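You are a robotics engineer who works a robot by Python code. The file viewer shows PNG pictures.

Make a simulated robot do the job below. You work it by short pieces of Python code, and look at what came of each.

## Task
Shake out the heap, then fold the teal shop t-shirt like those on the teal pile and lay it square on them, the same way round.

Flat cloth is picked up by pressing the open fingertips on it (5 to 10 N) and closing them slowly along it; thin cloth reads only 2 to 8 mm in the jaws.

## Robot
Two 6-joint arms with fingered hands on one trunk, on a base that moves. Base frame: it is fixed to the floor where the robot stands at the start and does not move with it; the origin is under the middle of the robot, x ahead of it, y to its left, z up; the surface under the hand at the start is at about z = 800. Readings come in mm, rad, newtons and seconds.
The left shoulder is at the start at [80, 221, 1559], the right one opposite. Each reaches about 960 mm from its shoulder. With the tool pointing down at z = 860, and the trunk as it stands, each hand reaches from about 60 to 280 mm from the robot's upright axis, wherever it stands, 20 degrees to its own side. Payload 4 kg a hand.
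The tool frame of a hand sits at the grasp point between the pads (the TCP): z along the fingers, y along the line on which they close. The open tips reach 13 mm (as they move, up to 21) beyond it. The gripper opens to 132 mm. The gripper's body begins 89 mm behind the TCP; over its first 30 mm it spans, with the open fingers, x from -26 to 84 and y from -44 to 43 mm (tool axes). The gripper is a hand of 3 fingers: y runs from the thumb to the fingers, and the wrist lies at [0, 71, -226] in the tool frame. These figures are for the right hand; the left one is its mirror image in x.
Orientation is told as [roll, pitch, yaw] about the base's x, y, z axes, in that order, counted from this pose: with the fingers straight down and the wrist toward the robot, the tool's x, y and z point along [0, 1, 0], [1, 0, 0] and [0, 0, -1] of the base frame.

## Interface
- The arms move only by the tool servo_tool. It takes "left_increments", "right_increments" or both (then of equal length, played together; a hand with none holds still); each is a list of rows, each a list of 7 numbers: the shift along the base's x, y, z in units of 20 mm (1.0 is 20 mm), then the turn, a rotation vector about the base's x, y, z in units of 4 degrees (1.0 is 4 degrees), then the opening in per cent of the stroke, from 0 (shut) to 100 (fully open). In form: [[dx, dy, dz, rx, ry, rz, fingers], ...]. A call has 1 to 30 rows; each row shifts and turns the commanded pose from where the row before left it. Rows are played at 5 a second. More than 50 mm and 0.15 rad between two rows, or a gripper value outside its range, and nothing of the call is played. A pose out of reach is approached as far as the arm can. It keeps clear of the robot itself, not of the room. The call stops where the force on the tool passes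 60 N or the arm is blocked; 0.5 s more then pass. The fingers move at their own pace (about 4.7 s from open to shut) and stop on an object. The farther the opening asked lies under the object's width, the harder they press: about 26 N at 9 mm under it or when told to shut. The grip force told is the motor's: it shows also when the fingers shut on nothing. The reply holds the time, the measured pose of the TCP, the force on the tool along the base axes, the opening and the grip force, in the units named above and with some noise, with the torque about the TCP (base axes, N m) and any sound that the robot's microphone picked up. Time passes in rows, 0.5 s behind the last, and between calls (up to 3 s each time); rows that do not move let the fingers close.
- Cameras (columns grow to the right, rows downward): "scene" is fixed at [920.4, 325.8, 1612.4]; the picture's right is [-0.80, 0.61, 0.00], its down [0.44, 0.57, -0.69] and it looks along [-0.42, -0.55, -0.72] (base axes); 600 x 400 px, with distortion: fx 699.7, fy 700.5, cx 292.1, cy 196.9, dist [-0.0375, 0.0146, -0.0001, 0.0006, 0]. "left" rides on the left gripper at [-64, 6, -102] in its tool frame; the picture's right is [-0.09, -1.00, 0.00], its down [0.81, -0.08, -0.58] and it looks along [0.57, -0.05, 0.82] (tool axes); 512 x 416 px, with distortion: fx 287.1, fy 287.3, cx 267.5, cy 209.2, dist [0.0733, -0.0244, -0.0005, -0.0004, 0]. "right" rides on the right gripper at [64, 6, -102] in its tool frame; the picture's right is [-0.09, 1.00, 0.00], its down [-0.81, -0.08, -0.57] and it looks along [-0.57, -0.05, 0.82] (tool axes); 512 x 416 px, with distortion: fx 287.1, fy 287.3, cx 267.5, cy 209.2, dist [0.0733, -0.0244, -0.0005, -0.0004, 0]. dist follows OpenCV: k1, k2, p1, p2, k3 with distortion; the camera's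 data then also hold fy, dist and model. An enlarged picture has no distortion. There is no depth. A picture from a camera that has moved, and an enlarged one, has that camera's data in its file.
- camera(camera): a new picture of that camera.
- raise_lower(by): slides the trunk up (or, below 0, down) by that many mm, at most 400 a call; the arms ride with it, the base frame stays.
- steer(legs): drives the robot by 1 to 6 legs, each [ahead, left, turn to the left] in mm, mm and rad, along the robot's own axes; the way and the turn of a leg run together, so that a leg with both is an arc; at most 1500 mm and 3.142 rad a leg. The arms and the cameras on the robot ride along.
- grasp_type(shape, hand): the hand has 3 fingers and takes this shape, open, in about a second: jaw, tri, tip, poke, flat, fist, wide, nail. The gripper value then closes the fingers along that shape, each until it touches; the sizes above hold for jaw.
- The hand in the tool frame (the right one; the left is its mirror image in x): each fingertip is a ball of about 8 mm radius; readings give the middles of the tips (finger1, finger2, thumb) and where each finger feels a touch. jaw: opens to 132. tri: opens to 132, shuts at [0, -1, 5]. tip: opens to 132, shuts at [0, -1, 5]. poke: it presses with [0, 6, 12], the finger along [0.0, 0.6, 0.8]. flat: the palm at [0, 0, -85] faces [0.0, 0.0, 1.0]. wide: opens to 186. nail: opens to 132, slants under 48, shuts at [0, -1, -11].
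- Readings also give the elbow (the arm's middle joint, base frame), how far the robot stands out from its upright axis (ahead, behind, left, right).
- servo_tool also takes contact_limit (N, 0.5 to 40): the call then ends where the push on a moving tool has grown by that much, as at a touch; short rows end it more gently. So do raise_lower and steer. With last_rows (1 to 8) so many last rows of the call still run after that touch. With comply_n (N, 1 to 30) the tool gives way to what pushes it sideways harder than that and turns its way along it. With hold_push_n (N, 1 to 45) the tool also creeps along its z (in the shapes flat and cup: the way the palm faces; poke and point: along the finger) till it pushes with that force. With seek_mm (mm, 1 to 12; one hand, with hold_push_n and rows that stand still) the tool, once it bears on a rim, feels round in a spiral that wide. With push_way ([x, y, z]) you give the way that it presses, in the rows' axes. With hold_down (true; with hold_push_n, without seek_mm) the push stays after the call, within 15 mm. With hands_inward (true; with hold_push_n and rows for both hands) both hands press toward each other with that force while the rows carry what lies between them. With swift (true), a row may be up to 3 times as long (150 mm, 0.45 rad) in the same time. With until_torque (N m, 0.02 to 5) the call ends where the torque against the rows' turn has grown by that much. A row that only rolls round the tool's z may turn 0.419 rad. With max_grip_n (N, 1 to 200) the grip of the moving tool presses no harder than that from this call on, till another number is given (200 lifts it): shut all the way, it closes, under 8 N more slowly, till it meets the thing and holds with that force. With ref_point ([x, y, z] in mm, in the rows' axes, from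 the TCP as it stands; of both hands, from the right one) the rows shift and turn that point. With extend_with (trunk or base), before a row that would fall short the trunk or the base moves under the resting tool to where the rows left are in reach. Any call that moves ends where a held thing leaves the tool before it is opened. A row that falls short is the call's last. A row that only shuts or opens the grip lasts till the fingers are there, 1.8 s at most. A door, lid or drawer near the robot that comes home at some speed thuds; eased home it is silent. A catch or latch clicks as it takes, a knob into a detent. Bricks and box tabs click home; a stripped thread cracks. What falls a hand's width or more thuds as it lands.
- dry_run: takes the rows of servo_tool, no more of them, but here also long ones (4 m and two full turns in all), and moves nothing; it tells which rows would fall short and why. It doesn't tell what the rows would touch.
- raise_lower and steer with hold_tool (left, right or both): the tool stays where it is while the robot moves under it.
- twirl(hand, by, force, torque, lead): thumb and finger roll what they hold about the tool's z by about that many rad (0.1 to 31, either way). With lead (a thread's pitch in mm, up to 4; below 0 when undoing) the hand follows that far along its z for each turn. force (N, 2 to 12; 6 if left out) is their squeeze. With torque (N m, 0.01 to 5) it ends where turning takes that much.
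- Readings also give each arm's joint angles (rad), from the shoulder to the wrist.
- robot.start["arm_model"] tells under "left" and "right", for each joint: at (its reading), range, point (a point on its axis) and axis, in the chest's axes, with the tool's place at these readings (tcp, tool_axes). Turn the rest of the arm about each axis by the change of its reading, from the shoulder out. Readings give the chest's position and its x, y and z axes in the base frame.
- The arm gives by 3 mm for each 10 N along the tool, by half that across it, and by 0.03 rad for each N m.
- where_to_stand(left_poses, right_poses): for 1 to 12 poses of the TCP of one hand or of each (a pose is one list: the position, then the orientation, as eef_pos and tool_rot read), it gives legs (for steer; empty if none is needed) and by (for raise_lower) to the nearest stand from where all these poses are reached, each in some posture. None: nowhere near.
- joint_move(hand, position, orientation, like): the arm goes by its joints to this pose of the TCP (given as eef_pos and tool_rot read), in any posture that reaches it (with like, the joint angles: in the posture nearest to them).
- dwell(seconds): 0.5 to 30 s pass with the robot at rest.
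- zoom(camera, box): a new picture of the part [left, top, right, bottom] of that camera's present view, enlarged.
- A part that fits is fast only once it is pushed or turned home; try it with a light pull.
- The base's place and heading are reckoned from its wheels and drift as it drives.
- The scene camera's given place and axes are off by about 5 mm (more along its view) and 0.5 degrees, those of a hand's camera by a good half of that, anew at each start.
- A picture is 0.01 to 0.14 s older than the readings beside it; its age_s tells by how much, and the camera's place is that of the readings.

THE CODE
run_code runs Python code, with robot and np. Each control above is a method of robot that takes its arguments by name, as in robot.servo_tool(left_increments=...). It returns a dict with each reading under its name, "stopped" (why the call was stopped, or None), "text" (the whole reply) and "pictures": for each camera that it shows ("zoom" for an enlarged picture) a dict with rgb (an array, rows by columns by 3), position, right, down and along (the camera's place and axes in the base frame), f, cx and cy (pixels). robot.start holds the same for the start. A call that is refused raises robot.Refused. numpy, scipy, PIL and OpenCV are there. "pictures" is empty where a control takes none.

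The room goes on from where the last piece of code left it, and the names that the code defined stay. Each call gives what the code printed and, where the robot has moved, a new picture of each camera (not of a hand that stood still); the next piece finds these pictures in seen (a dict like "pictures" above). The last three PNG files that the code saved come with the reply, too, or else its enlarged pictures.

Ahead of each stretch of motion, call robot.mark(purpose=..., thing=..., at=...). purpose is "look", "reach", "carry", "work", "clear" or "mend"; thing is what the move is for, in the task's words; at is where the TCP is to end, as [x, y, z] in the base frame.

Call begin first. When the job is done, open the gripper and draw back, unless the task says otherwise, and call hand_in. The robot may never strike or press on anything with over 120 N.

Request:
begin()

```text
The code runs in /workdir/runs/start0.
t: 0.0
left_eef_pos: [600.5, 220.9, 942.8]
left_tool_rot: [0.0, 0.0, 0.0]
left_wrist_force: [0.0, 0.0, 0.0]
left_moment: [0.0, 0.0, 0.0]
left_grip_width: 131.8
left_grasp_force: 0.0
left_shape: jaw
left_fingertips: [[-11.6, 74.5, 4.3], [11.7, 72.8, 4.6], [0.5, -75.0, 3.9]]
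left_joint angles: [0.0, 0.675, 0.0, 0.653, 0.0, -2.023, 0.0]
left_elbow: [344.0, 221.0, 1290.0]
right_eef_pos: [600.5, -220.9, 942.8]
right_tool_rot: [0.0, 0.0, 0.0]
right_wrist_force: [0.0, 0.0, 0.0]
right_moment: [0.0, 0.0, 0.0]
right_grip_width: 131.8
right_grasp_force: 0.0
right_shape: jaw
right_fingertips: [[12.8, 74.7, 5.0], [-12.5, 73.7, 4.8], [0.4, -74.1, 4.2]]
right_joint angles: [0.0, 0.675, 0.0, 0.653, 0.0, -2.023, 0.0]
right_elbow: [344.0, -221.0, 1290.0]
trunk travel left (down, up): [-811.0, 29.0]
robot x, y, heading: [-2.1, -1.0, -0.002]
stands out: [730.0, 290.0, 290.0, 290.0]
chest position: [5.6, 0.0, 1558.6]
chest axes: [[1.0, 0.0, -0.0036], [0.0, 1.0, 0.0], [0.0036, 0.0, 1.0]]
at 0 s; pictures: scene, right, left
```

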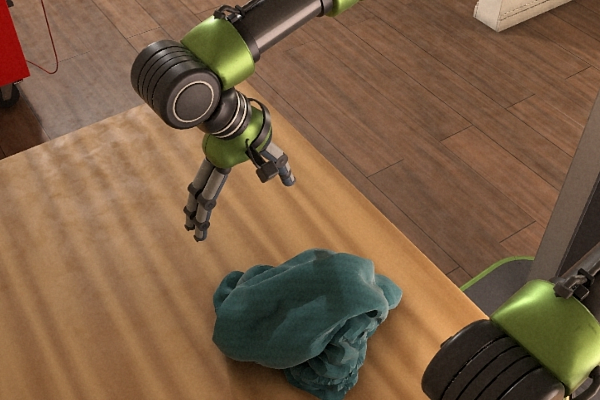

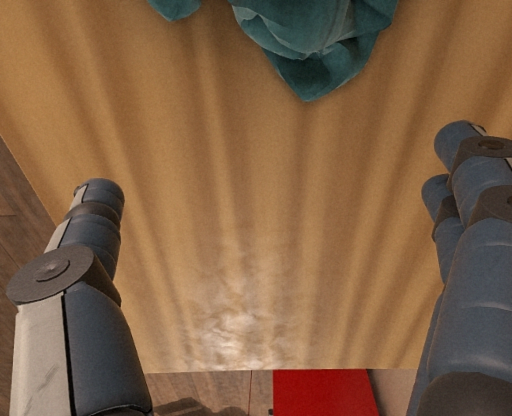

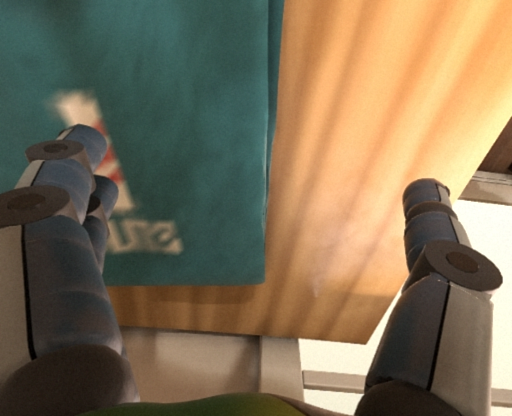

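```python
import numpy as np, cv2
from PIL import Image
s=robot.start
print(s.keys())
for k,p in s['pictures'].items():
    print(k,{a:(b if a!='rgb' else b.shape) for a,b in p.items()})
print(s['arm_model'])
for k,p in s['pictures'].items():
    Image.fromarray(p['rgb']).resize((p['rgb'].shape[1]*2,p['rgb'].shape[0]*2),Image.LANCZOS).save(f's_{k}.png')
```

```text
dict_keys(['stopped', 'text', 't', 'left_eef_pos', 'left_tool_rot', 'left_wrist_force', 'left_moment', 'left_grip_width', 'left_grasp_force', 'left_shape', 'left_fingertips', 'left_joint angles', 'left_elbow', 'right_eef_pos', 'right_tool_rot', 'right_wrist_force', 'right_moment', 'right_grip_width', 'right_grasp_force', 'right_shape', 'right_fingertips', 'right_joint angles', 'right_elbow', 'trunk travel left (down, up)', 'robot x, y, heading', 'stands out', 'chest position', 'chest axes', 'pictures', 'arm_model'])
scene {'position': array([ 920.4,  325.8, 1612.4]), 'right': array([-0.796 ,  0.6053,  0.    ]), 'down': array([ 0.4371,  0.5748, -0.6918]), 'along': array([-0.4187, -0.5506, -0.7221]), 'f': 699.7, 'cx': 292.1, 'cy': 196.9, 'fy': 700.5, 'dist': array([-0.0375,  0.0146, -0.0001,  0.0006,  0.    ]), 'model': 'radial', 'age_s': 0.133, 'rgb': (400, 600, 3)}
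right {'position': array([ 607.1, -156.3, 1044.6]), 'right': array([ 9.956e-01, -9.290e-02, -4.000e-04]), 'down': array([-0.0758, -0.8141,  0.5756]), 'along': array([-0.0537, -0.5731, -0.8177]), 'f': 287.1, 'cx': 267.5, 'cy': 209.2, 'fy': 287.3, 'dist': array([ 0.0733, -0.0244, -0.0005, -0.0004,  0.    ]), 'model': 'radial', 'age_s': 0.103, 'rgb': (416, 512, 3)}
left {'position': array([ 606.3,  156.6, 1044.7]), 'right': array([-9.958e-01, -9.260e-02,  2.000e-04]), 'down': array([-0.0756,  0.8148,  0.5748]), 'along': array([-0.0534,  0.5723, -0.8183]), 'f': 287.1, 'cx': 267.5, 'cy': 209.2, 'fy': 287.3, 'dist': array([ 0.0733, -0.0244, -0.0005, -0.0004,  0.    ]), 'model': 'radial', 'age_s': 0.121, 'rgb': (416, 512, 3)}
{'left': {'at': [0.00017, 0.67562, 0.0, 0.65293, 0.0, -2.02319, 0.00052], 'range': [[-1.8675, 1.8675], [-1.15192, 2.16421], [0.0, 0.0], [0.03491, 2.56563], [-2.86234, 2.86234], [-2.00713, 2.00713], [-3.00197, 3.00197]], 'point': [[74.0, 220.8, 104.0], [74.4, 220.8, 0.4], [145.1, 220.8, -87.1], [339.5, 220.9, -267.5], [436.8, 220.9, -330.3], [662.8, 220.9, -385.3], [618.2, 220.9, -439.2]], 'axis': [[-0.0036, 0.0, 1.0], [0.0001, -1.0, 0.0], [0.0, 0.0, 0.0], [0.0001, -1.0, 0.0], [-0.9716, -0.0001, 0.2365], [0.0001, -1.0, 0.0], [0.6375, 0.0001, 0.7705]], 'slides': [False, False, False, False, False, False, False], 'tcp': [593.7, 220.9, -611.4], 'tool_axes': [[-0.0005, 1.0, 0.0003], [1.0, 0.0005, 0.0069], [0.0069, 0.0003, -1.0]]}, 'right': {'at': [0.00017, 0.67579, 0.0, 0.6524, -0.00017, -2.02301, -0.0007], 'range': [[-1.8675, 1.8675], [-1.15192, 2.16421], [0.0, 0.0], [0.03491, 2.56563], [-2.86234, 2.86234], [-2.00713, 2.00713], [-3.00197, 3.00197]], 'point': [[74.0, -220.8, 104.0], [74.4, -220.8, 0.4], [145.1, -220.8, -87.1], [339.5, -220.9, -267.5], [436.9, -220.9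, -330.3], [662.8, -220.9, -385.3], [618.2, -220.9, -439.2]], 'axis': [[0.0036, 0.0, -1.0], [-0.0001, -1.0, 0.0], [0.0, 0.0, 0.0], [-0.0001, -1.0, 0.0], [0.9716, -0.0001, -0.2368], [-0.0001, -1.0, 0.0002], [-0.6375, -0.0001, -0.7704]], 'slides': [False, False, False, False, False, False, False], 'tcp': [593.7, -220.9, -611.4], 'tool_axes': [[-0.0005, 1.0, 0.0003], [1.0, 0.0005, 0.0068], [0.0068, 0.0003, -1.0]]}}
at 0 s; pictures: s_scene.png, s_right.png, s_left.png
```

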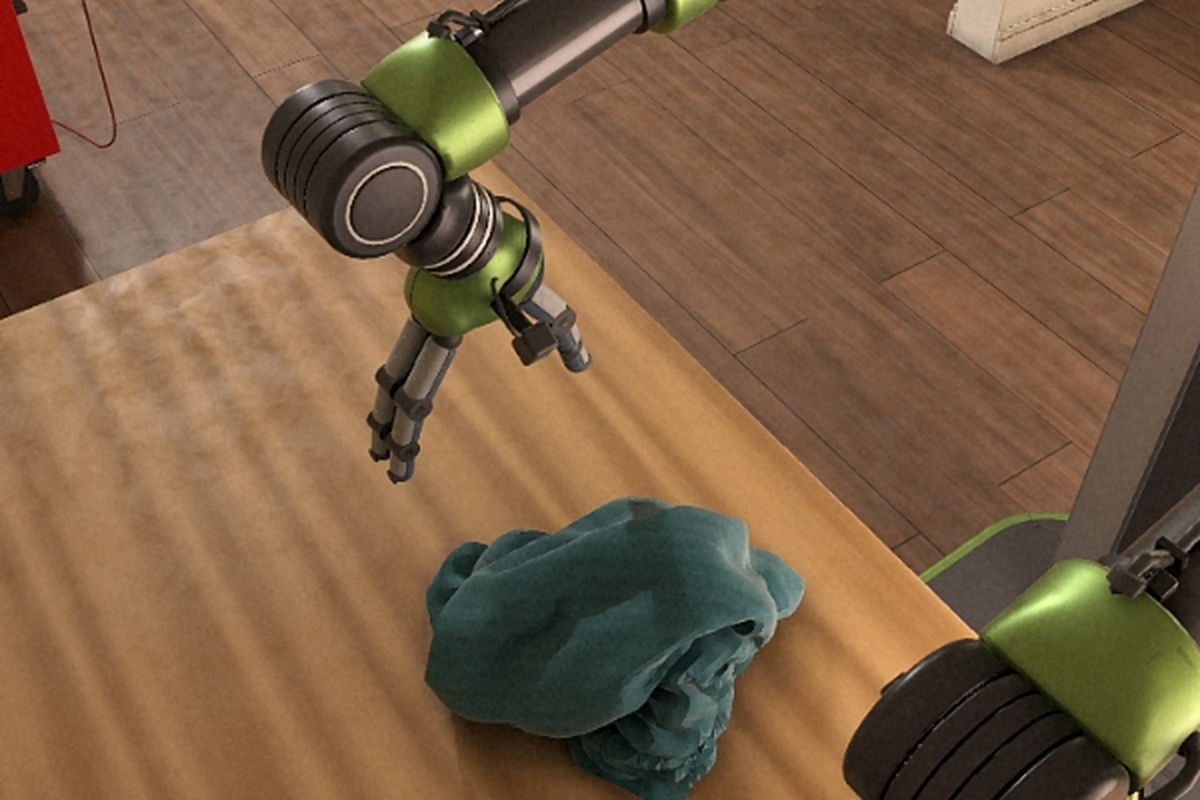

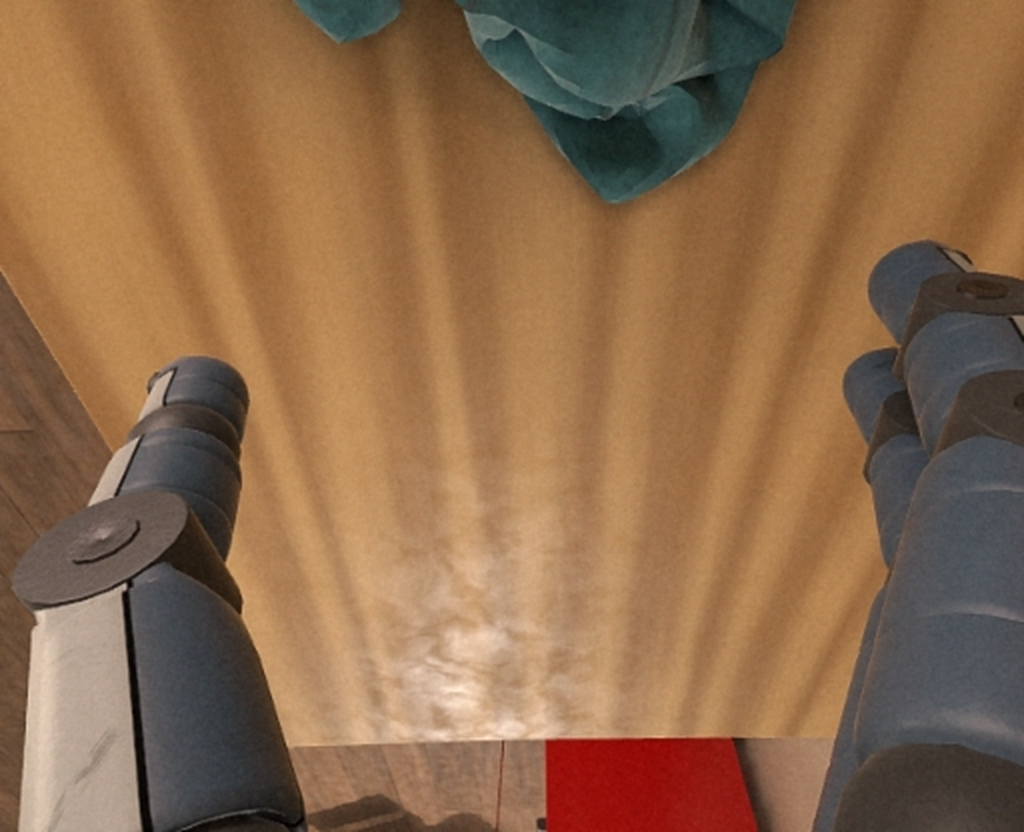

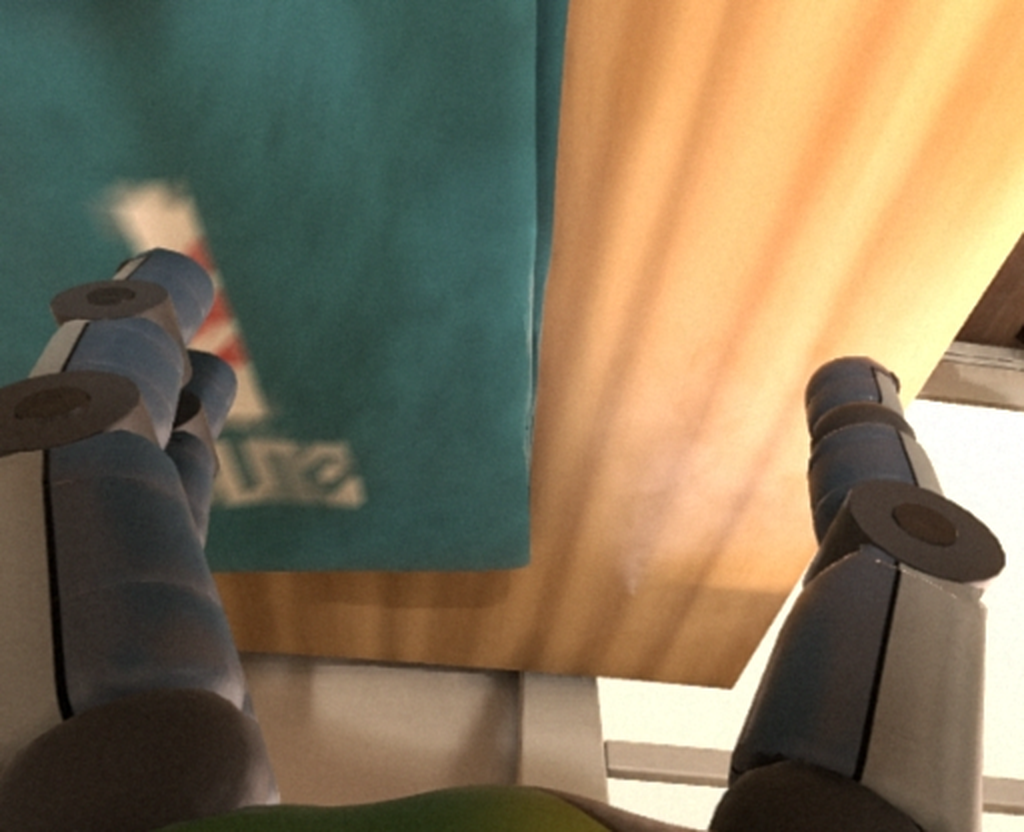

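```python
from scipy.spatial.transform import Rotation as Rot
def Kd(p):
    K=np.array([[p['f'],0,p['cx']],[0,p.get('fy',p['f']),p['cy']],[0,0,1.]])
    d=np.array(p['dist'],float) if p.get('dist') is not None else np.zeros(5)
    return K,d
def Rc(p): return np.array([p['right'],p['down'],p['along']],float)
def ray(p,uv):
    K,d=Kd(p); uv=np.array(uv,float).reshape(-1,1,2)
    n=cv2.undistortPoints(uv,K,d).reshape(-1,2)
    v=np.c_[n,np.ones(len(n))]@Rc(p)
    return v/np.linalg.norm(v,axis=1)[:,None]
def onz(p,uv,z=800):
    v=ray(p,uv); o=np.array(p['position'],float)
    return np.squeeze(o+v*((z-o[2])/v[:,2])[:,None])
def proj(p,P):
    P=np.array(P,float).reshape(-1,3); K,d=Kd(p)
    c=(P-np.array(p['position']))@Rc(p).T
    zz=c[:,2]; x=c[:,0]/np.maximum(zz,1e-3); y=c[:,1]/np.maximum(zz,1e-3)
    r2=x*x+y*y; k=1+d[0]*r2+d[1]*r2*r2
    xd=x*k+2*d[2]*x*y+d[3]*(r2+2*x*x); yd=y*k+d[2]*(r2+2*y*y)+2*d[3]*x*y
    uv=np.c_[K[0,0]*xd+K[0,2],K[1,1]*yd+K[1,2]]
    uv[(zz<1)|(r2>2.2)]=-1e4
    return uv
def tri(obs):
    A=np.zeros((3,3));b=np.zeros(3)
    for p,uv in obs:
        v=ray(p,uv)[0];M=np.eye(3)-np.outer(v,v);A+=M;b+=M@np.array(p['position'])
    X=np.linalg.solve(A,b)
    return X,[np.round(proj(p,X)[0]-np.array(uv),1) for p,uv in obs]
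def ortho(p,z=800,xr=(250,1250),yr=(-900,900),s=1.5,grid=100):
    # picture: up = +x, left = +y
    xs=np.arange(xr[1],xr[0],-s); ys=np.arange(yr[1],yr[0],-s)
    Y,X=np.meshgrid(ys,xs)
    uv=proj(p,np.c_[X.ravel(),Y.ravel(),np.full(X.size,z)]).astype(np.float32)
    im=cv2.remap(p['rgb'],uv[:,0].reshape(X.shape),uv[:,1].reshape(X.shape),cv2.INTER_CUBIC)
    return drawgrid(im,xr,yr,s,grid) if grid else im
def drawgrid(im,xr,yr,s,grid):
    im=im.copy(); ov=im.copy()
    for x in range(int(np.ceil(xr[0]/grid))*grid,xr[1],grid):
        r=int(round((xr[1]-x)/s)); cv2.line(ov,(0,r),(im.shape[1],r),(255,255,255),1)
    for y in range(int(np.ceil(yr[0]/grid))*grid,yr[1],grid):
        c=int(round((yr[1]-y)/s)); cv2.line(ov,(c,0),(c,im.shape[0]),(255,255,255),1)
    im=cv2.addWeighted(ov,0.3,im,0.7,0)
    for x in range(int(np.ceil(xr[0]/grid))*grid,xr[1],grid):
        r=int(round((xr[1]-x)/s)); cv2.putText(im,str(x),(2,r-2),0,0.4,(255,255,0),1)
    for y in range(int(np.ceil(yr[0]/grid))*grid,yr[1],grid):
        c=int(round((yr[1]-y)/s)); cv2.putText(im,str(y),(c+2,12),0,0.4,(255,255,0),1)
    return im
def save(n,im,k=1):
    if k!=1: im=cv2.resize(im,None,fx=k,fy=k,interpolation=cv2.INTER_CUBIC)
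    Image.fromarray(im).save(n+'.png')
P0=robot.start['pictures']
for k in P0: save('o_'+k,ortho(P0[k]))
print(onz(P0['scene'],[[0,0],[599,0],[0,399],[599,399]]))
```

```text
[[  600.31765398 -1170.82593916   800.        ]
 [ -461.49664717  -362.85333602   800.        ]
 [  959.27722886  -235.70269146   800.        ]
 [  354.23988889   224.20764669   800.        ]]
at 0 s; pictures: o_scene.png, o_right.png, o_left.png
```

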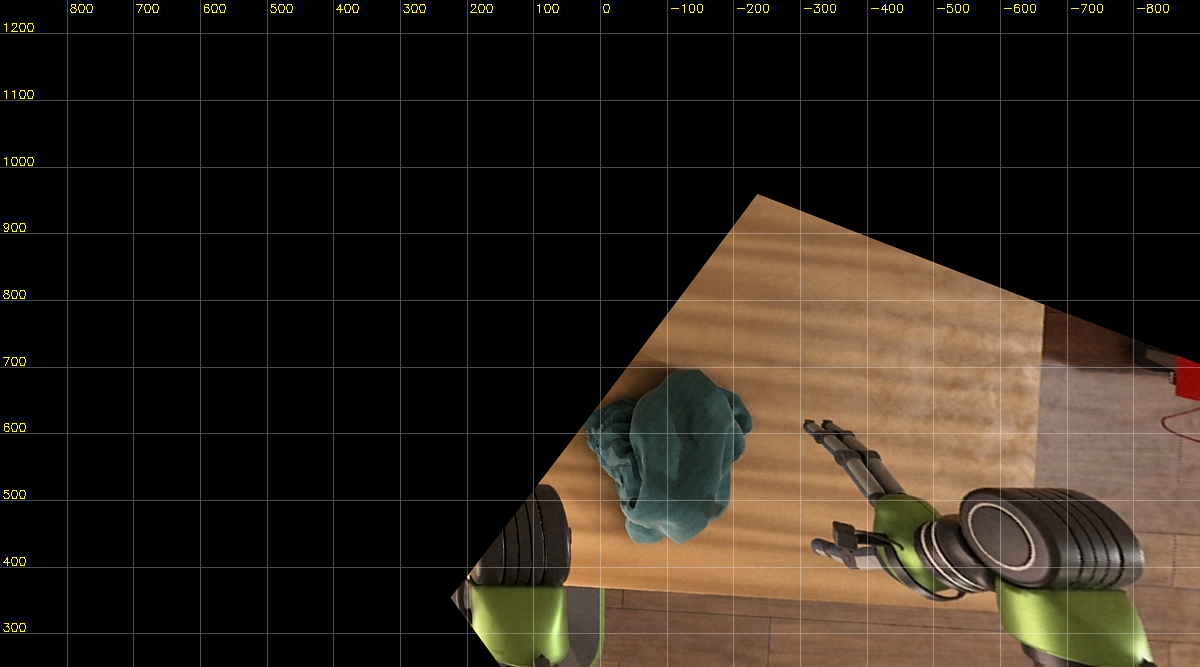

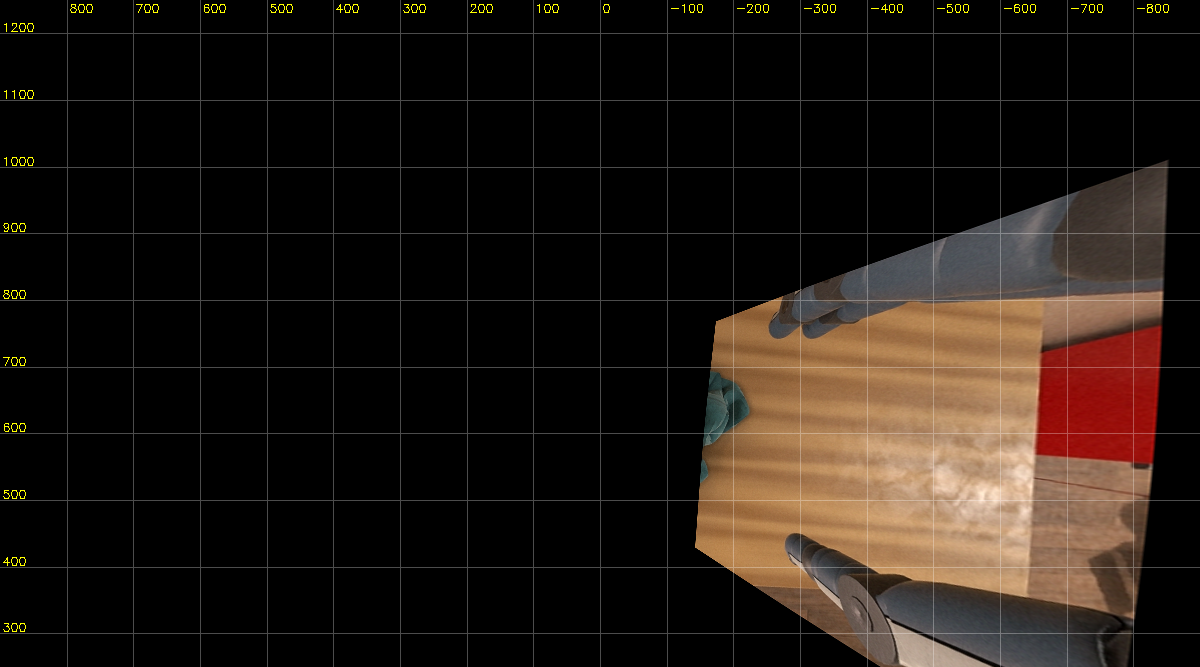

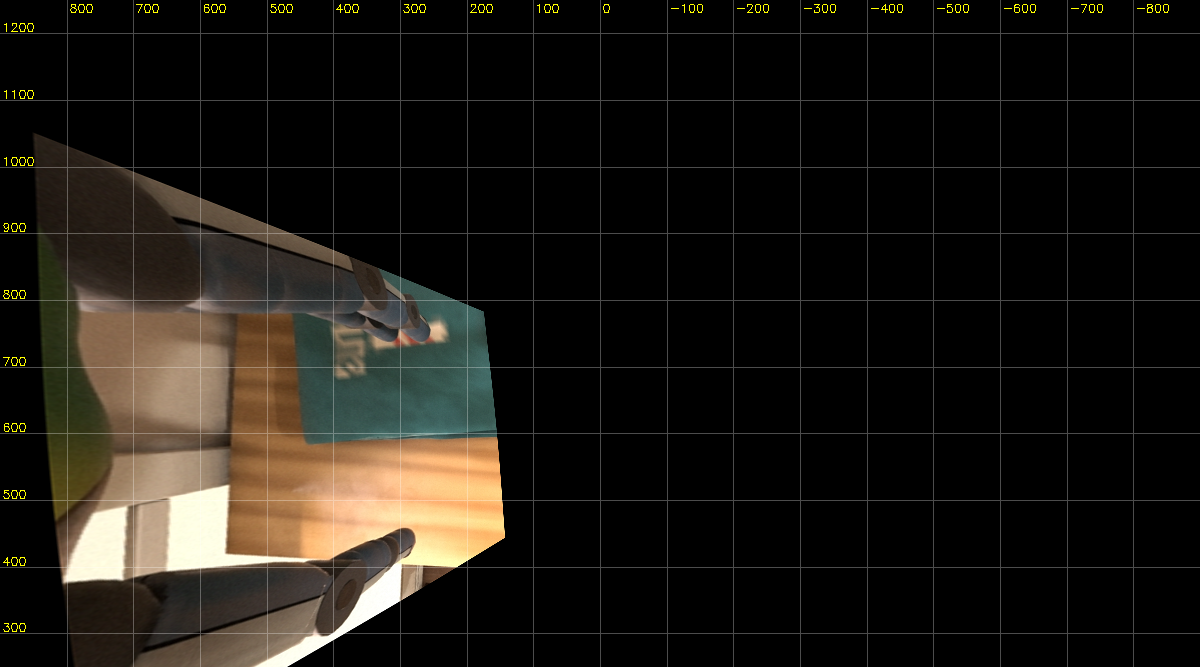

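```python
z=robot.zoom(camera='scene',box=[195,235,420,400])
zp=z['pictures']['zoom']; print({a:(b if a!='rgb' else b.shape) for a,b in zp.items()})
save('z1',zp['rgb'],1.5)
AM=robot.start['arm_model']
R0=np.array([[0,1,0],[1,0,0],[0,0,-1.]]).T
def rpy2R(rpy): return Rot.from_euler('xyz',rpy).as_matrix()@R0
def R2rpy(R): return Rot.from_matrix(R@R0.T).as_euler('xyz')
JI=[0,1,3,4,5,6]
def fk(h,q):
    m=AM[h]; R=np.eye(3); t=np.zeros(3); pts=[]
    for i in range(7):
        p=np.array(m['point'][i]); pts.append(R@p+t)
        if i==2: continue
        a=np.array(m['axis'][i]); a=a/np.linalg.norm(a)
        Ri=Rot.from_rotvec(a*(q[i]-m['at'][i])).as_matrix()
        t=R@(p-Ri@p)+t; R=R@Ri
    return R@np.array(m['tcp'])+t, R@np.array(m['tool_axes']).T, pts
print(fk('left',robot.start['left_joint angles'])[:2])
print(robot.start['text'])
```

```text
{'position': array([ 920.4,  325.8, 1612.4]), 'right': array([-0.796 ,  0.6053,  0.    ]), 'down': array([ 0.4371,  0.5748, -0.6918]), 'along': array([-0.4187, -0.5506, -0.7221]), 'f': 1671.6, 'cx': 263.0, 'cy': -91.1, 'age_s': 0.133, 'rgb': (396, 600, 3)}
(array([ 593.38762162,  220.76484513, -611.71721046]), array([[ 7.06323002e-05,  1.00000254e+00,  6.54009891e-03],
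       [ 1.00000017e+00, -6.83605433e-05, -3.47876159e-05],
       [-3.08756034e-05,  6.53995181e-03, -1.00000246e+00]]))
t: 0.0
left_eef_pos: [600.5, 220.9, 942.8]
left_tool_rot: [0.0, 0.0, 0.0]
left_wrist_force: [0.0, 0.0, 0.0]
left_moment: [0.0, 0.0, 0.0]
left_grip_width: 131.8
left_grasp_force: 0.0
left_shape: jaw
left_fingertips: [[-11.6, 74.5, 4.3], [11.7, 72.8, 4.6], [0.5, -75.0, 3.9]]
left_joint angles: [0.0, 0.675, 0.0, 0.653, 0.0, -2.023, 0.0]
left_elbow: [344.0, 221.0, 1290.0]
right_eef_pos: [600.5, -220.9, 942.8]
right_tool_rot: [0.0, 0.0, 0.0]
right_wrist_force: [0.0, 0.0, 0.0]
right_moment: [0.0, 0.0, 0.0]
right_grip_width: 131.8
right_grasp_force: 0.0
right_shape: jaw
right_fingertips: [[12.8, 74.7, 5.0], [-12.5, 73.7, 4.8], [0.4, -74.1, 4.2]]
right_joint angles: [0.0, 0.675, 0.0, 0.653, 0.0, -2.023, 0.0]
right_elbow: [344.0, -221.0, 1290.0]
trunk travel left (down, up): [-811.0, 29.0]
robot x, y, heading: [-2.1, -1.0, -0.002]
stands out: [730.0, 290.0, 290.0, 290.0]
chest position: [5.6, 0.0, 1558.6]
chest axes: [[1.0, 0.0, -0.0036], [0.0, 1.0, 0.0], [0.0036, 0.0, 1.0]]
at 0 s; pictures: z1.png
```

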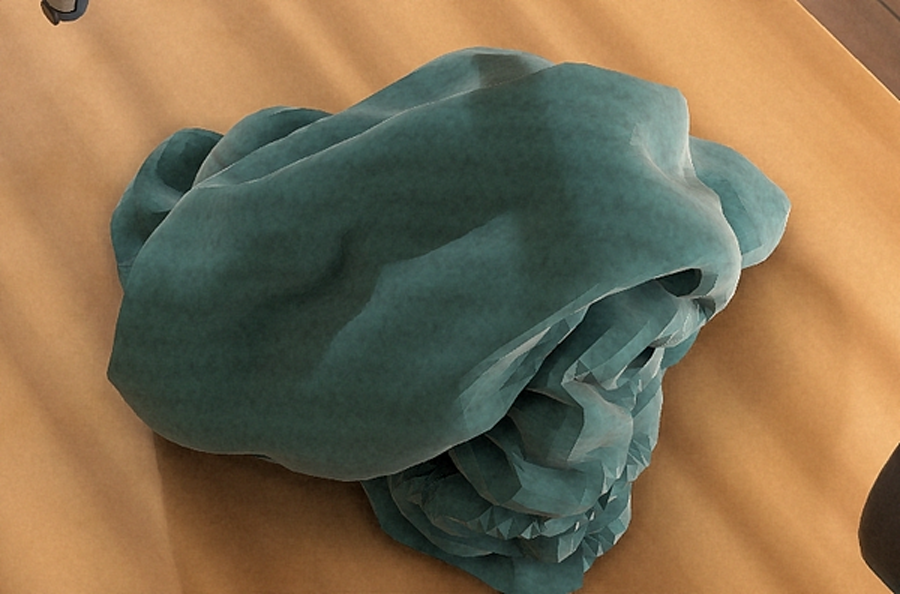

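```python
from scipy.optimize import least_squares
last=robot.start
def chest(st=None):
    st=st or last
    return np.array(st['chest position'],float), np.array(st['chest axes'],float).T
# analytic IK (chest frame), spherical wrist
def geom(h):
    m=AM[h]; P=np.array(m['point']); return P
print(np.linalg.norm(geom('left')[3]-geom('left')[1]),np.linalg.norm(geom('left')[5]-geom('left')[3]))
def ik(h,pos,R,q0=None,ch=None,tries=1):
    c,A=ch or chest()
    pl=A.T@(np.array(pos,float)-c); Rl=A.T@R
    m=AM[h]; lo=np.array([m['range'][i][0] for i in JI]); hi=np.array([m['range'][i][1] for i in JI])
    q0=np.array(q0 if q0 is not None else last[h+'_joint angles'],float)
    def f(x):
        q=np.zeros(7); q[JI]=x; p,Rr,_=fk(h,q)
        return np.r_[(p-pl),200*Rot.from_matrix(Rr@Rl.T).as_rotvec()]
    best=None
    for k in range(tries):
        x0=np.clip(q0[JI],lo+1e-3,hi-1e-3) if k==0 else np.random.uniform(lo,hi)*0.7
        x0=np.clip(x0,lo+1e-3,hi-1e-3)
        r=least_squares(f,x0,bounds=(lo,hi),max_nfev=40)
        e=np.linalg.norm(r.fun)
        if best is None or e<best[0]-0.5: best=(e,r.x)
        if e<0.5: break
    q=np.zeros(7); q[JI]=best[1]
    return best[0],q
import time
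t=time.time()
for h,sy in (('right',-1),):
  for rpy in ([0,0,0],[0,-0.3,0],[0,-0.6,0],[0,0,1.57],[0,0,-1.57],[0,0,3.0],[0,0,0.8],[0,0,-0.8]):
    print(rpy)
    for x in (400,500,600,700,800,900):
        e,q=ik(h,[x,sy*220,810],rpy2R(rpy))
        print('   ',x,round(e,1),np.round(q[JI],2))
print(time.time()-t)
```

```text
376.8931280880563 344.0926183457006
[0, 0, 0]
    400 0.0 [-0.    0.12  1.09  0.   -1.91  0.  ]
    500 0.0 [-0.    0.55  0.42  0.   -1.67  0.  ]
    600 47.5 [-0.    0.72  0.21  0.   -1.46  0.  ]
    700 102.5 [-0.    0.77  0.21  0.   -1.34  0.  ]
    800 162.6 [-0.    0.82  0.21  0.   -1.23  0.  ]
    900 227.6 [-0.    0.85  0.21  0.   -1.12  0.  ]
[0, -0.3, 0]
    400 0.0 [-0.   -0.09  1.37  0.   -1.67  0.  ]
    500 0.0 [-0.    0.2   1.02  0.   -1.62  0.  ]
    600 7.3 [-0.    0.69  0.21  0.   -1.27  0.  ]
    700 65.0 [-0.    0.74  0.21  0.   -1.16  0.  ]
    800 128.2 [-0.    0.78  0.21  0.   -1.06  0.  ]
    900 196.4 [-0.    0.83  0.21  0.   -0.97  0.  ]
[0, -0.6, 0]
    400 0.0 [-0.   -0.26  1.49  0.   -1.33  0.  ]
    500 0.0 [-0.    0.01  1.23  0.   -1.33  0.  ]
    600 0.0 [-0.    0.33  0.8   0.   -1.23  0.  ]
    700 33.9 [-0.    0.69  0.21  0.   -0.93  0.  ]
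    800 100.6 [-0.    0.74  0.21  0.   -0.86  0.  ]
    900 171.9 [-0.    0.79  0.21  0.   -0.81  0.  ]
[0, 0, 1.57]
    400 0.0 [-0.22 -0.06  1.3  -0.68 -1.46 -1.19]
    500 0.0 [-0.17  0.24  0.93 -0.7  -1.37 -1.19]
    600 15.1 [-0.13  0.68  0.21 -0.78 -1.09 -0.99]
    700 71.0 [-0.09  0.73  0.21 -0.81 -0.96 -0.98]
    800 132.8 [-0.07  0.78  0.21 -0.85 -0.85 -0.95]
    900 200.0 [-0.05  0.82  0.21 -0.89 -0.76 -0.92]
[0, 0, -1.57]
    400 0.0 [ 0.21 -0.06  1.3   0.68 -1.45  1.2 ]
    500 0.0 [ 0.16  0.24  0.93  0.7  -1.37  1.19]
    600 15.0 [ 0.13  0.68  0.21  0.79 -1.09  0.99]
    700 70.9 [ 0.09  0.73  0.21  0.81 -0.96  0.98]
    800 132.8 [ 0.07  0.78  0.21  0.85 -0.85  0.95]
    900 200.0 [ 0.05  0.82  0.21  0.89 -0.76  0.92]
[0, 0, 3.0]
    400 0.0 [-0.04 -0.26  1.49 -0.23 -0.55 -2.8 ]
    500 0.0 [-0.03  0.    1.23 -0.21 -0.55 -2.83]
    600 0.0 [-0.02  0.33  0.8  -0.25 -0.45 -2.79]
    700 33.7 [-0.02  0.69  0.21 -0.61 -0.17 -2.42]
    800 100.4 [-0.01  0.74  0.21 -0.84 -0.11 -2.18]
    900 171.8 [-0.01  0.79  0.21 -1.21 -0.08 -1.82]
[0, 0, 0.8]
    400 0.0 [-0.14  0.07  1.16 -0.42 -1.79 -0.63]
    500 0.0 [-0.11  0.43  0.64 -0.42 -1.64 -0.59]
    600 38.2 [-0.08  0.71  0.21 -0.44 -1.36 -0.52]
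    700 93.3 [-0.06  0.76  0.21 -0.45 -1.24 -0.52]
    800 153.8 [-0.05  0.8   0.21 -0.47 -1.12 -0.51]
    900 219.3 [-0.04  0.84  0.21 -0.49 -1.02 -0.5 ]
[0, 0, -0.8]
    400 0.0 [ 0.13  0.07  1.16  0.42 -1.79  0.64]
    500 0.0 [ 0.11  0.43  0.64  0.42 -1.64  0.6 ]
    600 38.2 [ 0.08  0.71  0.21  0.44 -1.36  0.53]
    700 93.3 [ 0.06  0.76  0.21  0.45 -1.24  0.52]
    800 153.7 [ 0.05  0.8   0.21  0.47 -1.12  0.51]
    900 219.3 [ 0.03  0.84  0.21  0.49 -1.02  0.5 ]
1.0484521389007568
at 0 s; pictures: none, as the robot has not moved
```

```python
def campose(h,pos,R):
    sx=1 if h=='right' else -1
    p=P0[h]; R00=rpy2R(robot.start[h+'_tool_rot']); t0=np.array(robot.start[h+'_eef_pos'])
    q=dict(p); 
    q['position']=np.array(pos)+R@R00.T@(p['position']-t0)
    for k in('right','down','along'): q[k]=R@R00.T@p[k]
    return q
for pos,rpy in (([480,200,1230],[0,0,-1.57]),([520,200,1200],[0,0,-1.57]),([520,200,1200],[0,-0.1,-1.57]),([550,200,1200],[0.0,0,-1.4]),([550,200,1250],[0.0,0,-1.9]),([550,200,1150],[0.0,0,-1.57])):
    e,q=ik('left',pos,rpy2R(rpy)); c=campose('left',pos,rpy2R(rpy))
    print(pos,rpy,round(e,1),np.round(q[JI],2)); print(np.round(proj(c,[[590,450,830],[590,100,830],[900,450,830],[900,100,830],[560,-100,830]])).tolist())
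print(onz(P0['scene'],[[462,290],[490,265],[530,258]],150),onz(P0['scene'],[[462,290],[490,265],[530,258]],300))
```

```text
[480, 200, 1230] [0, 0, -1.57] 197.9 [-0.18  1.26  0.03 -0.72 -2.01 -1.6 ]
[[400.0, 138.0], [204.0, 121.0], [354.0, 261.0], [209.0, 251.0], [77.0, 89.0]]
[520, 200, 1200] [0, 0, -1.57] 49.1 [-0.22  0.25  2.03 -0.88 -2.01 -1.95]
[[417.0, 121.0], [200.0, 102.0], [362.0, 258.0], [206.0, 247.0], [57.0, 64.0]]
[520, 200, 1200] [0, -0.1, -1.57] 53.4 [-0.16  0.24  2.06 -0.75 -2.01 -1.92]
[[447.0, 129.0], [224.0, 103.0], [382.0, 268.0], [224.0, 246.0], [95.0, 64.0]]
[550, 200, 1200] [0.0, 0, -1.4] 63.1 [-0.2   0.32  1.91 -0.88 -2.01 -1.81]
[[407.0, 128.0], [194.0, 67.0], [334.0, 258.0], [177.0, 227.0], [37.0, -7.0]]
[550, 200, 1250] [0.0, 0, -1.9] 25.4 [-0.21  0.41  2.   -0.84 -2.01 -2.26]
[[433.0, 36.0], [216.0, 95.0], [419.0, 201.0], [261.0, 231.0], [100.0, 104.0]]
[550, 200, 1150] [0.0, 0, -1.57] 23.9 [-0.19  0.32  1.81 -0.81 -2.01 -1.83]
[[440.0, 112.0], [192.0, 89.0], [373.0, 265.0], [201.0, 253.0], [25.0, 43.0]]
[[ -74.89710935 -260.90377256  150.        ]
 [-194.30215416 -272.22852998  150.        ]
 [-297.98540158 -222.88027948  150.        ]] [[  27.19162588 -200.72491186  300.        ]
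 [ -79.96591023 -210.88807628  300.        ]
 [-173.01425125 -166.6015309   300.        ]]
at 0 s; pictures: none, as the robot has not moved
```

```python
def _rv(a,t): return Rot.from_rotvec(np.array(a)/np.linalg.norm(a)*t).as_matrix()
_G={}
for h in('left','right'):
    m=AM[h]; P=np.array(m['point']); T=np.array(m['tool_axes']).T
    u,s_,vt=np.linalg.svd(T); T=u@vt
    _G[h]=dict(P=P,T=T,wt=T.T@(P[5]-np.array(m['tcp'])),ax=np.array(m['axis']),at=np.array(m['at']),rg=np.array(m['range']))
def aik(h,pos,R,ch=None,flip=False):
    """returns margin (rad; <0 not reachable), q"""
    c,A=ch or chest(); g=_G[h]; P=g['P']; ax=g['ax']; at=g['at']
    pl=A.T@(np.array(pos,float)-c); Rl=A.T@R
    w=pl+Rl@g['wt']; S=P[1]; d=w-S
    yaw=np.arctan2(d[1],d[0]); q=np.zeros(7); q[0]=at[0]+yaw*np.sign(ax[0][2])
    r=np.hypot(d[0],d[1]); L=np.hypot(r,d[2])
    u=P[3]-P[1]; v=P[5]-P[3]; l1=np.hypot(u[0],u[2]); l2=np.hypot(v[0],v[2])
    a10=np.arctan2(u[2],u[0]); a20=np.arctan2(v[2],v[0])
    short=L-(l1+l2-3)
    ce=np.clip((L*L-l1*l1-l2*l2)/(2*l1*l2),-1,1); e=np.arccos(ce)
    a1=np.arctan2(d[2],r)-np.arctan2(l2*np.sin(e),l1+l2*np.cos(e))
    q[1]=at[1]+a1-a10; q[3]=at[3]+e-(a20-a10)
    R3=_rv([0,0,1],yaw)@_rv([0,-1,0],q[1]-at[1]+q[3]-at[3])
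    M=R3.T@Rl@g['T'].T    # = R5 R6 R7
    f=np.array([0.9716,0,-0.2365]); f/=np.linalg.norm(f); hd=np.array([-0.6375,0,-0.7705]); hd/=np.linalg.norm(hd)
    hh=M@hd; b=np.arccos(np.clip(hh@f,-1,1)); q[5]=b if flip else -b
    R6=_rv(ax[5],q[5]-at[5]); h6=R6@hd
    a5=ax[4]/np.linalg.norm(ax[4]); p1=h6-a5*(h6@a5); p2=hh-a5*(hh@a5)
    t5=np.arctan2(np.cross(p1,p2)@a5,p1@p2); q[4]=at[4]+t5
    R7=(_rv(a5,t5)@R6).T@M; q[6]=at[6]+Rot.from_matrix(R7).as_rotvec()@(ax[6]/np.linalg.norm(ax[6]))
    mg=min(min(q[i]-g['rg'][i][0],g['rg'][i][1]-q[i]) for i in JI)
    if short>0: mg=-short/100-1e-3
    else: mg=min(mg,-short/100)
    return mg,q
print(aik('right',[500,-220,810],rpy2R([0,0,1.57])),aik('left',[600.5,220.9,942.8],rpy2R([0,0,0])))
def chz(dz,dx=0,dy=0):
    return (np.array([5.6+dx,dy,1558.6+dz]),np.eye(3))
def Ryp(yaw,pitch=0,roll=0):
    # yaw the hand about vertical first, then tilt about base y (pitch) and base x (roll)
    return _rv([1,0,0],roll)@_rv([0,1,0],pitch)@_rv([0,0,1],yaw)@R0
for dz in (0,-100,-200,-300):
  print('trunk',dz)
  for yaw,pitch in ((0,0),(0,-0.3),(0.8,0),(1.57,0),(1.57,-0.3),(2.4,0)):
    xs=[x for x in range(200,1000,10) if aik('right',[x,-220,810],Ryp(yaw,pitch),chz(dz))[0]>0]
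    print('   yaw',yaw,'pitch',pitch,(min(xs),max(xs),len(xs)*10-10==max(xs)-min(xs)) if xs else None)
```

```text
(np.float64(0.4332330093110261), array([-0.16755622,  0.23905262,  0.        ,  0.93277932, -0.70351585,
       -1.37164612, -1.18567797])) (np.float64(0.015114439521196177), array([ 3.94140993e-04,  7.07570604e-01,  0.00000000e+00,  5.86448019e-01,
       -2.52683974e-04, -1.99201556e+00, -3.33653754e-04]))
trunk 0
   yaw 0 pitch 0 (200, 500, True)
   yaw 0 pitch -0.3 (200, 580, True)
   yaw 0.8 pitch 0 (200, 510, True)
   yaw 1.57 pitch 0 (200, 560, True)
   yaw 1.57 pitch -0.3 (200, 620, True)
   yaw 2.4 pitch 0 (200, 620, True)
trunk -100
   yaw 0 pitch 0 (570, 580, True)
   yaw 0 pitch -0.3 (200, 660, True)
   yaw 0.8 pitch 0 (500, 600, True)
   yaw 1.57 pitch 0 (200, 650, True)
   yaw 1.57 pitch -0.3 (200, 710, True)
   yaw 2.4 pitch 0 (200, 700, True)
trunk -200
   yaw 0 pitch 0 None
   yaw 0 pitch -0.3 (670, 720, True)
   yaw 0.8 pitch 0 (650, 660, True)
   yaw 1.57 pitch 0 (200, 710, True)
   yaw 1.57 pitch -0.3 (200, 770, True)
   yaw 2.4 pitch 0 (200, 770, True)
trunk -300
   yaw 0 pitch 0 None
   yaw 0 pitch -0.3 (750, 760, True)
   yaw 0.8 pitch 0 (710, 710, True)
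   yaw 1.57 pitch 0 (570, 750, True)
   yaw 1.57 pitch -0.3 (280, 820, True)
   yaw 2.4 pitch 0 (300, 810, True)
at 0 s; pictures: none, as the robot has not moved
```

```python
from scipy.spatial.transform import Slerp
from scipy.interpolate import PchipInterpolator
GR={'left':100.,'right':100.}
def cur(h): return np.array(last[h+'_eef_pos'],float), rpy2R(last[h+'_tool_rot'])
def brief(r):
    print('t',r.get('t'),'stopped',r.get('stopped'))
    for h in('left','right'):
        print(' ',h,r[h+'_eef_pos'],r[h+'_tool_rot'],'F',r[h+'_wrist_force'],'w',r[h+'_grip_width'],'gf',r[h+'_grasp_force'])
    print('  base',r['robot x, y, heading'],'chest',r['chest position'])
    known=('t:','left_','right_','trunk travel','robot x','stands out','chest ')
    ex=[l for l in r['text'].split('\n') if not l.startswith(known)]
    ex+=[l for l in r['text'].split('\n') if l.startswith(('left_','right_')) and ('touch' in l or 'mean' in l)]
    if ex: print('  ',' | '.join(ex))
def upd(r,quiet=False):
    global last
    last=r
    if not quiet: brief(r)
    return r
def path(h,wps,n,ease=True,start=None):
    """wps: list of (pos,R,grip[,frac]); returns list of poses at n rows"""
    p0,Rr=start or cur(h)
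    Ps=[p0]; Rs=[Rr]; Gs=[GR[h]]; fr=[0]
    for w in wps:
        Ps.append(np.array(w[0],float) if w[0] is not None else Ps[-1]); Rs.append(w[1] if w[1] is not None else Rs[-1]); Gs.append(w[2] if len(w)>2 and w[2] is not None else Gs[-1]); fr.append(w[3] if len(w)>3 else None)
    if any(f is None for f in fr):
        d=[max(np.linalg.norm(Ps[i+1]-Ps[i])/50,Rot.from_matrix(Rs[i+1]@Rs[i].T).magnitude()/0.15,0.3) for i in range(len(wps))]
        fr=np.r_[0,np.cumsum(d)]/np.sum(d)
    fr=np.array(fr,float)
    u=np.arange(1,n+1)/n
    if ease:
        a=min(0.25,2.0/n); vv=1/(1-a)
        u=np.where(u<a,vv*u*u/(2*a),np.where(u>1-a,1-vv*(1-u)**2/(2*a),vv*(u-a/2)))
    u=np.clip(u,0,1)
    P=PchipInterpolator(fr,np.array(Ps))(u) if len(Ps)>2 else Ps[0]+np.outer(u,Ps[1]-Ps[0])
    RR=Slerp(fr,Rot.from_matrix(np.array(Rs)))(u).as_matrix()
    G=np.interp(u,fr,Gs)
    return [(p0,Rr,GR[h])]+[(P[i],RR[i],G[i]) for i in range(n)]
def torows(ps):
    rows=[]
    for a,b in zip(ps[:-1],ps[1:]):
        rows.append([float(x) for x in np.r_[(b[0]-a[0])/20,np.degrees(Rot.from_matrix(b[1]@a[1].T).as_rotvec())/4,np.clip(b[2],0,100)]])
    return rows
def rowmax(rows):
    a=np.array(rows); return np.linalg.norm(a[:,:3],axis=1).max()*20, np.radians(np.linalg.norm(a[:,3:6],axis=1).max()*4)
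def plan(left=None,right=None,n=None,v=45,w=0.14,ease=True,ch=None,verbose=True):
    W={h:x for h,x in(('left',left),('right',right)) if x is not None}
    nn=n or 2
    while True:
        ps={h:path(h,W[h],nn,ease) for h in W}; rows={h:torows(ps[h]) for h in W}
        if n or all(rowmax(rows[h])[0]<=v and rowmax(rows[h])[1]<=w for h in W): break
        nn+=1
    mg={h:[round(float(aik(h,p[0],p[1],ch)[0]),2) for p in ps[h][1:]] for h in W}
    if verbose:
        for h in W: print(h,'n',nn,'max',np.round(rowmax(rows[h]),2),'min margin',min(mg[h]),'at',int(np.argmin(mg[h])),'end',mg[h][-1])
    return rows
def dry(rows):
    r=robot.dry_run(**{h+'_increments':rows[h][:30] for h in rows}); print(r['text']); return r
def run(rows,quiet=False,**kw):
    n=len(next(iter(rows.values())))
    for i in range(0,n,30):
        r=robot.servo_tool(**{h+'_increments':rows[h][i:i+30] for h in rows},**kw)
        for h in rows: GR[h]=rows[h][min(i+29,n-1)][6]
        upd(r,quiet or (i+30<n and not r['stopped']))
        if r['stopped']: break
    return r
for pos,R in (([700,200,1250],Ryp(1.57,-0.6)),([720,200,1220],Ryp(1.57,-0.6)),([700,200,1250],Ryp(1.2,-0.7,-0.2)),([700,200,1250],Ryp(0,-0.8,-0.5))):
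    c=campose('left',pos,R); print(aik('left',pos,R), c['position'],c['along'])
rows=plan(left=[([720,200,1230],Ryp(1.57,-0.65),100)])
dry(rows)
```

```text
(np.float64(0.30826991898722156), array([ 0.10094651,  0.48689322,  0.        ,  1.78353544,  0.75993213,
       -1.69886008,  1.57667554])) [ 695.53580715  205.74879435 1370.4108066 ] [-0.01032758 -0.05294425 -0.99854093]
(np.float64(0.38674092013730155), array([ 0.09702287,  0.49160654,  0.        ,  1.67399764,  0.75135205,
       -1.62038908,  1.50680469])) [ 715.53580715  205.74879435 1340.4108066 ] [-0.01032758 -0.05294425 -0.99854093]
(np.float64(0.2196321541681785), array([ 0.16307675,  0.47963017,  0.        ,  1.74756188,  0.91686658,
       -1.78749785,  1.26089821])) [ 681.79874624  205.88590101 1369.10420031] [ 0.10439232 -0.0406216  -0.99370311]
(np.float64(-0.10305482862589699), array([ 0.15428455,  0.52242218,  0.        ,  1.70851726,  0.60399702,
       -2.11018483,  0.22062434])) [ 630.94231325  179.6027055  1346.78184891] [ 0.54980835  0.2105475  -0.8083157 ]
left n 14 max [25.98  0.14] min margin -0.13 at 3 end 0.41
left hand would fall short: row 1, 2, 3, 4, 5, 6, 7, 8, 9, 10, 11, 12, 13, 14 (row 1: joint 5 at its end (1 is at the shoulder); short by 5.0 mm and 0.017 rad; another posture of the arm reaches the last pose; with extend_with the robot looks for a place from which the rows are in reach)
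left fingertips at the last pose, as now bent (base frame): [[731.0, 275.0, 1234.0], [712.0, 275.0, 1220.0], [721.0, 126.0, 1228.0]]
at 0 s; pictures: scene
```

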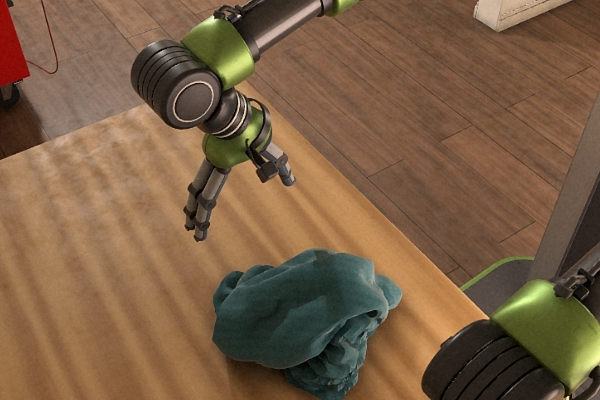

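```python
rows=plan(left=[([640,215,975],Ryp(0.25,-0.35),100),([690,205,1100],Ryp(0.9,-0.6),100),([720,200,1230],Ryp(1.57,-0.65),100)])
r=dry(rows)
```

```text
left n 15 max [29.93  0.14] min margin 0.01 at 0 end 0.41
every row is in reach
left fingertips at the last pose, as now bent (base frame): [[731.0, 274.0, 1235.0], [712.0, 274.0, 1220.0], [720.0, 125.0, 1228.0]]
at 0 s; pictures: scene
```

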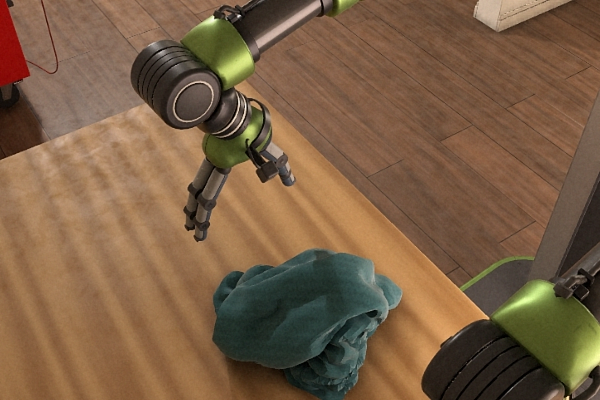

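```python
robot.mark(purpose='look',thing='the teal pile',at=[720,200,1230])
r=run(rows)
L1=r['pictures']['left'] if 'left' in r['pictures'] else robot.camera(camera='left')['pictures']['left']
save('o_left',ortho(L1))
save('l1',L1['rgb'],2)
```

```text
t 4.2 stopped None
  left [718.6, 200.1, 1231.4] [-0.651, -0.005, 1.571] F [1.8, 0.4, -0.5] w 131.8 gf 0.0
  right [600.5, -220.9, 943.1] [0.0, 0.002, 0.0] F [-0.9, 0.2, 0.0] w 131.8 gf 0.1
  base [-2.1, -1.0, -0.002] chest [5.3, 0.1, 1558.6]
   left joints allow a turn about the tool's z of: [0.698, -1.396]
at 4 s; pictures: scene, left, o_left.png, l1.png
```

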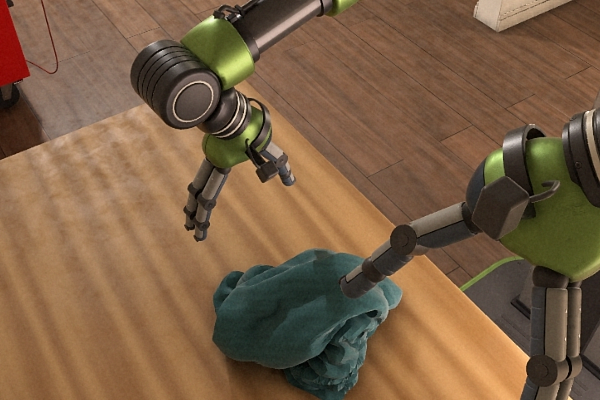

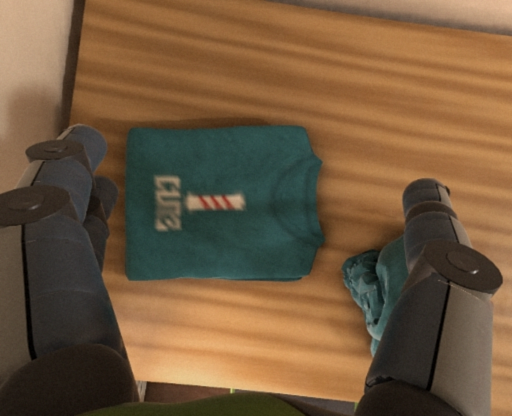

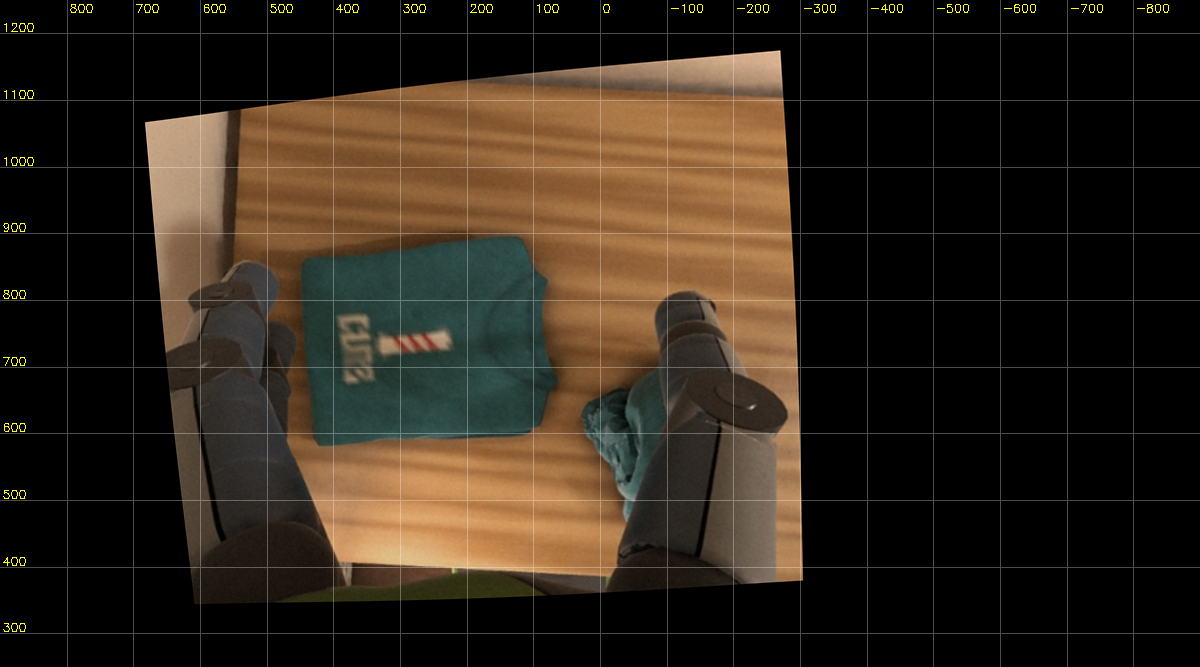

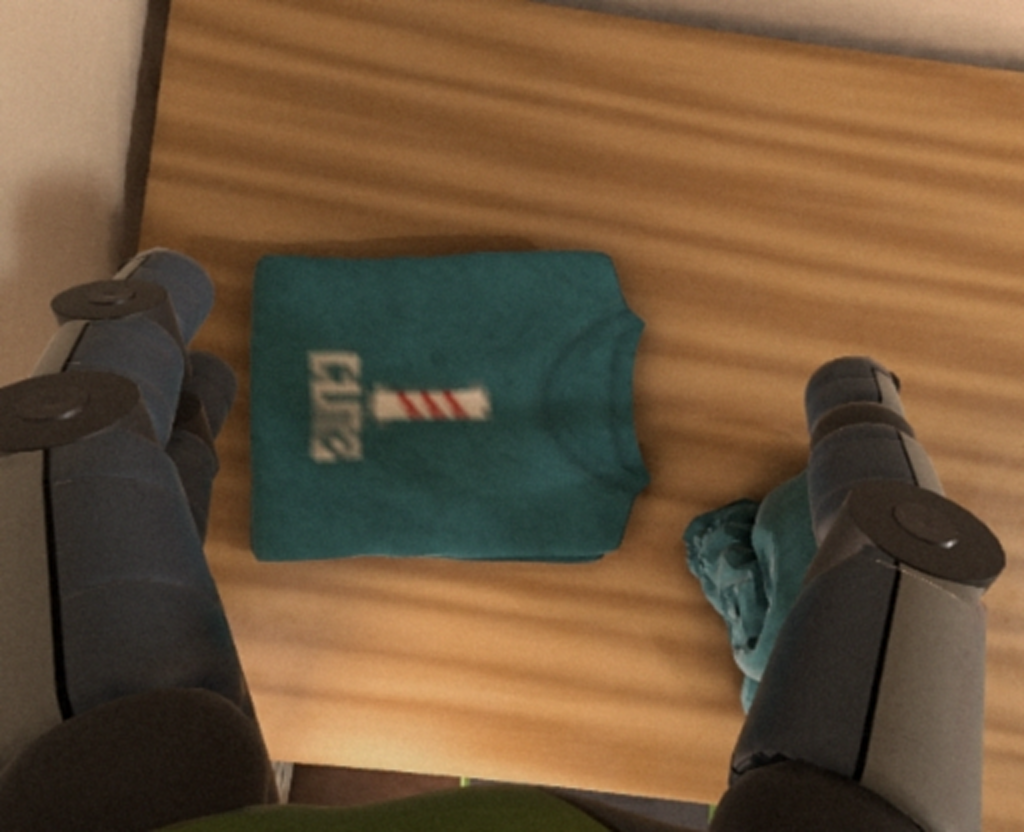

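```python
Z1=robot.zoom(camera='left',box=[110,105,345,296])['pictures']['zoom']
Z2=robot.zoom(camera='left',box=[235,215,345,305])['pictures']['zoom']
Z3=robot.zoom(camera='left',box=[325,225,425,365])['pictures']['zoom']
save('z1',Z1['rgb'],2);save('z2',Z2['rgb'],2);save('z3',Z3['rgb'],2)
```

```text
at 4 s; pictures: z1.png, z2.png, z3.png
```

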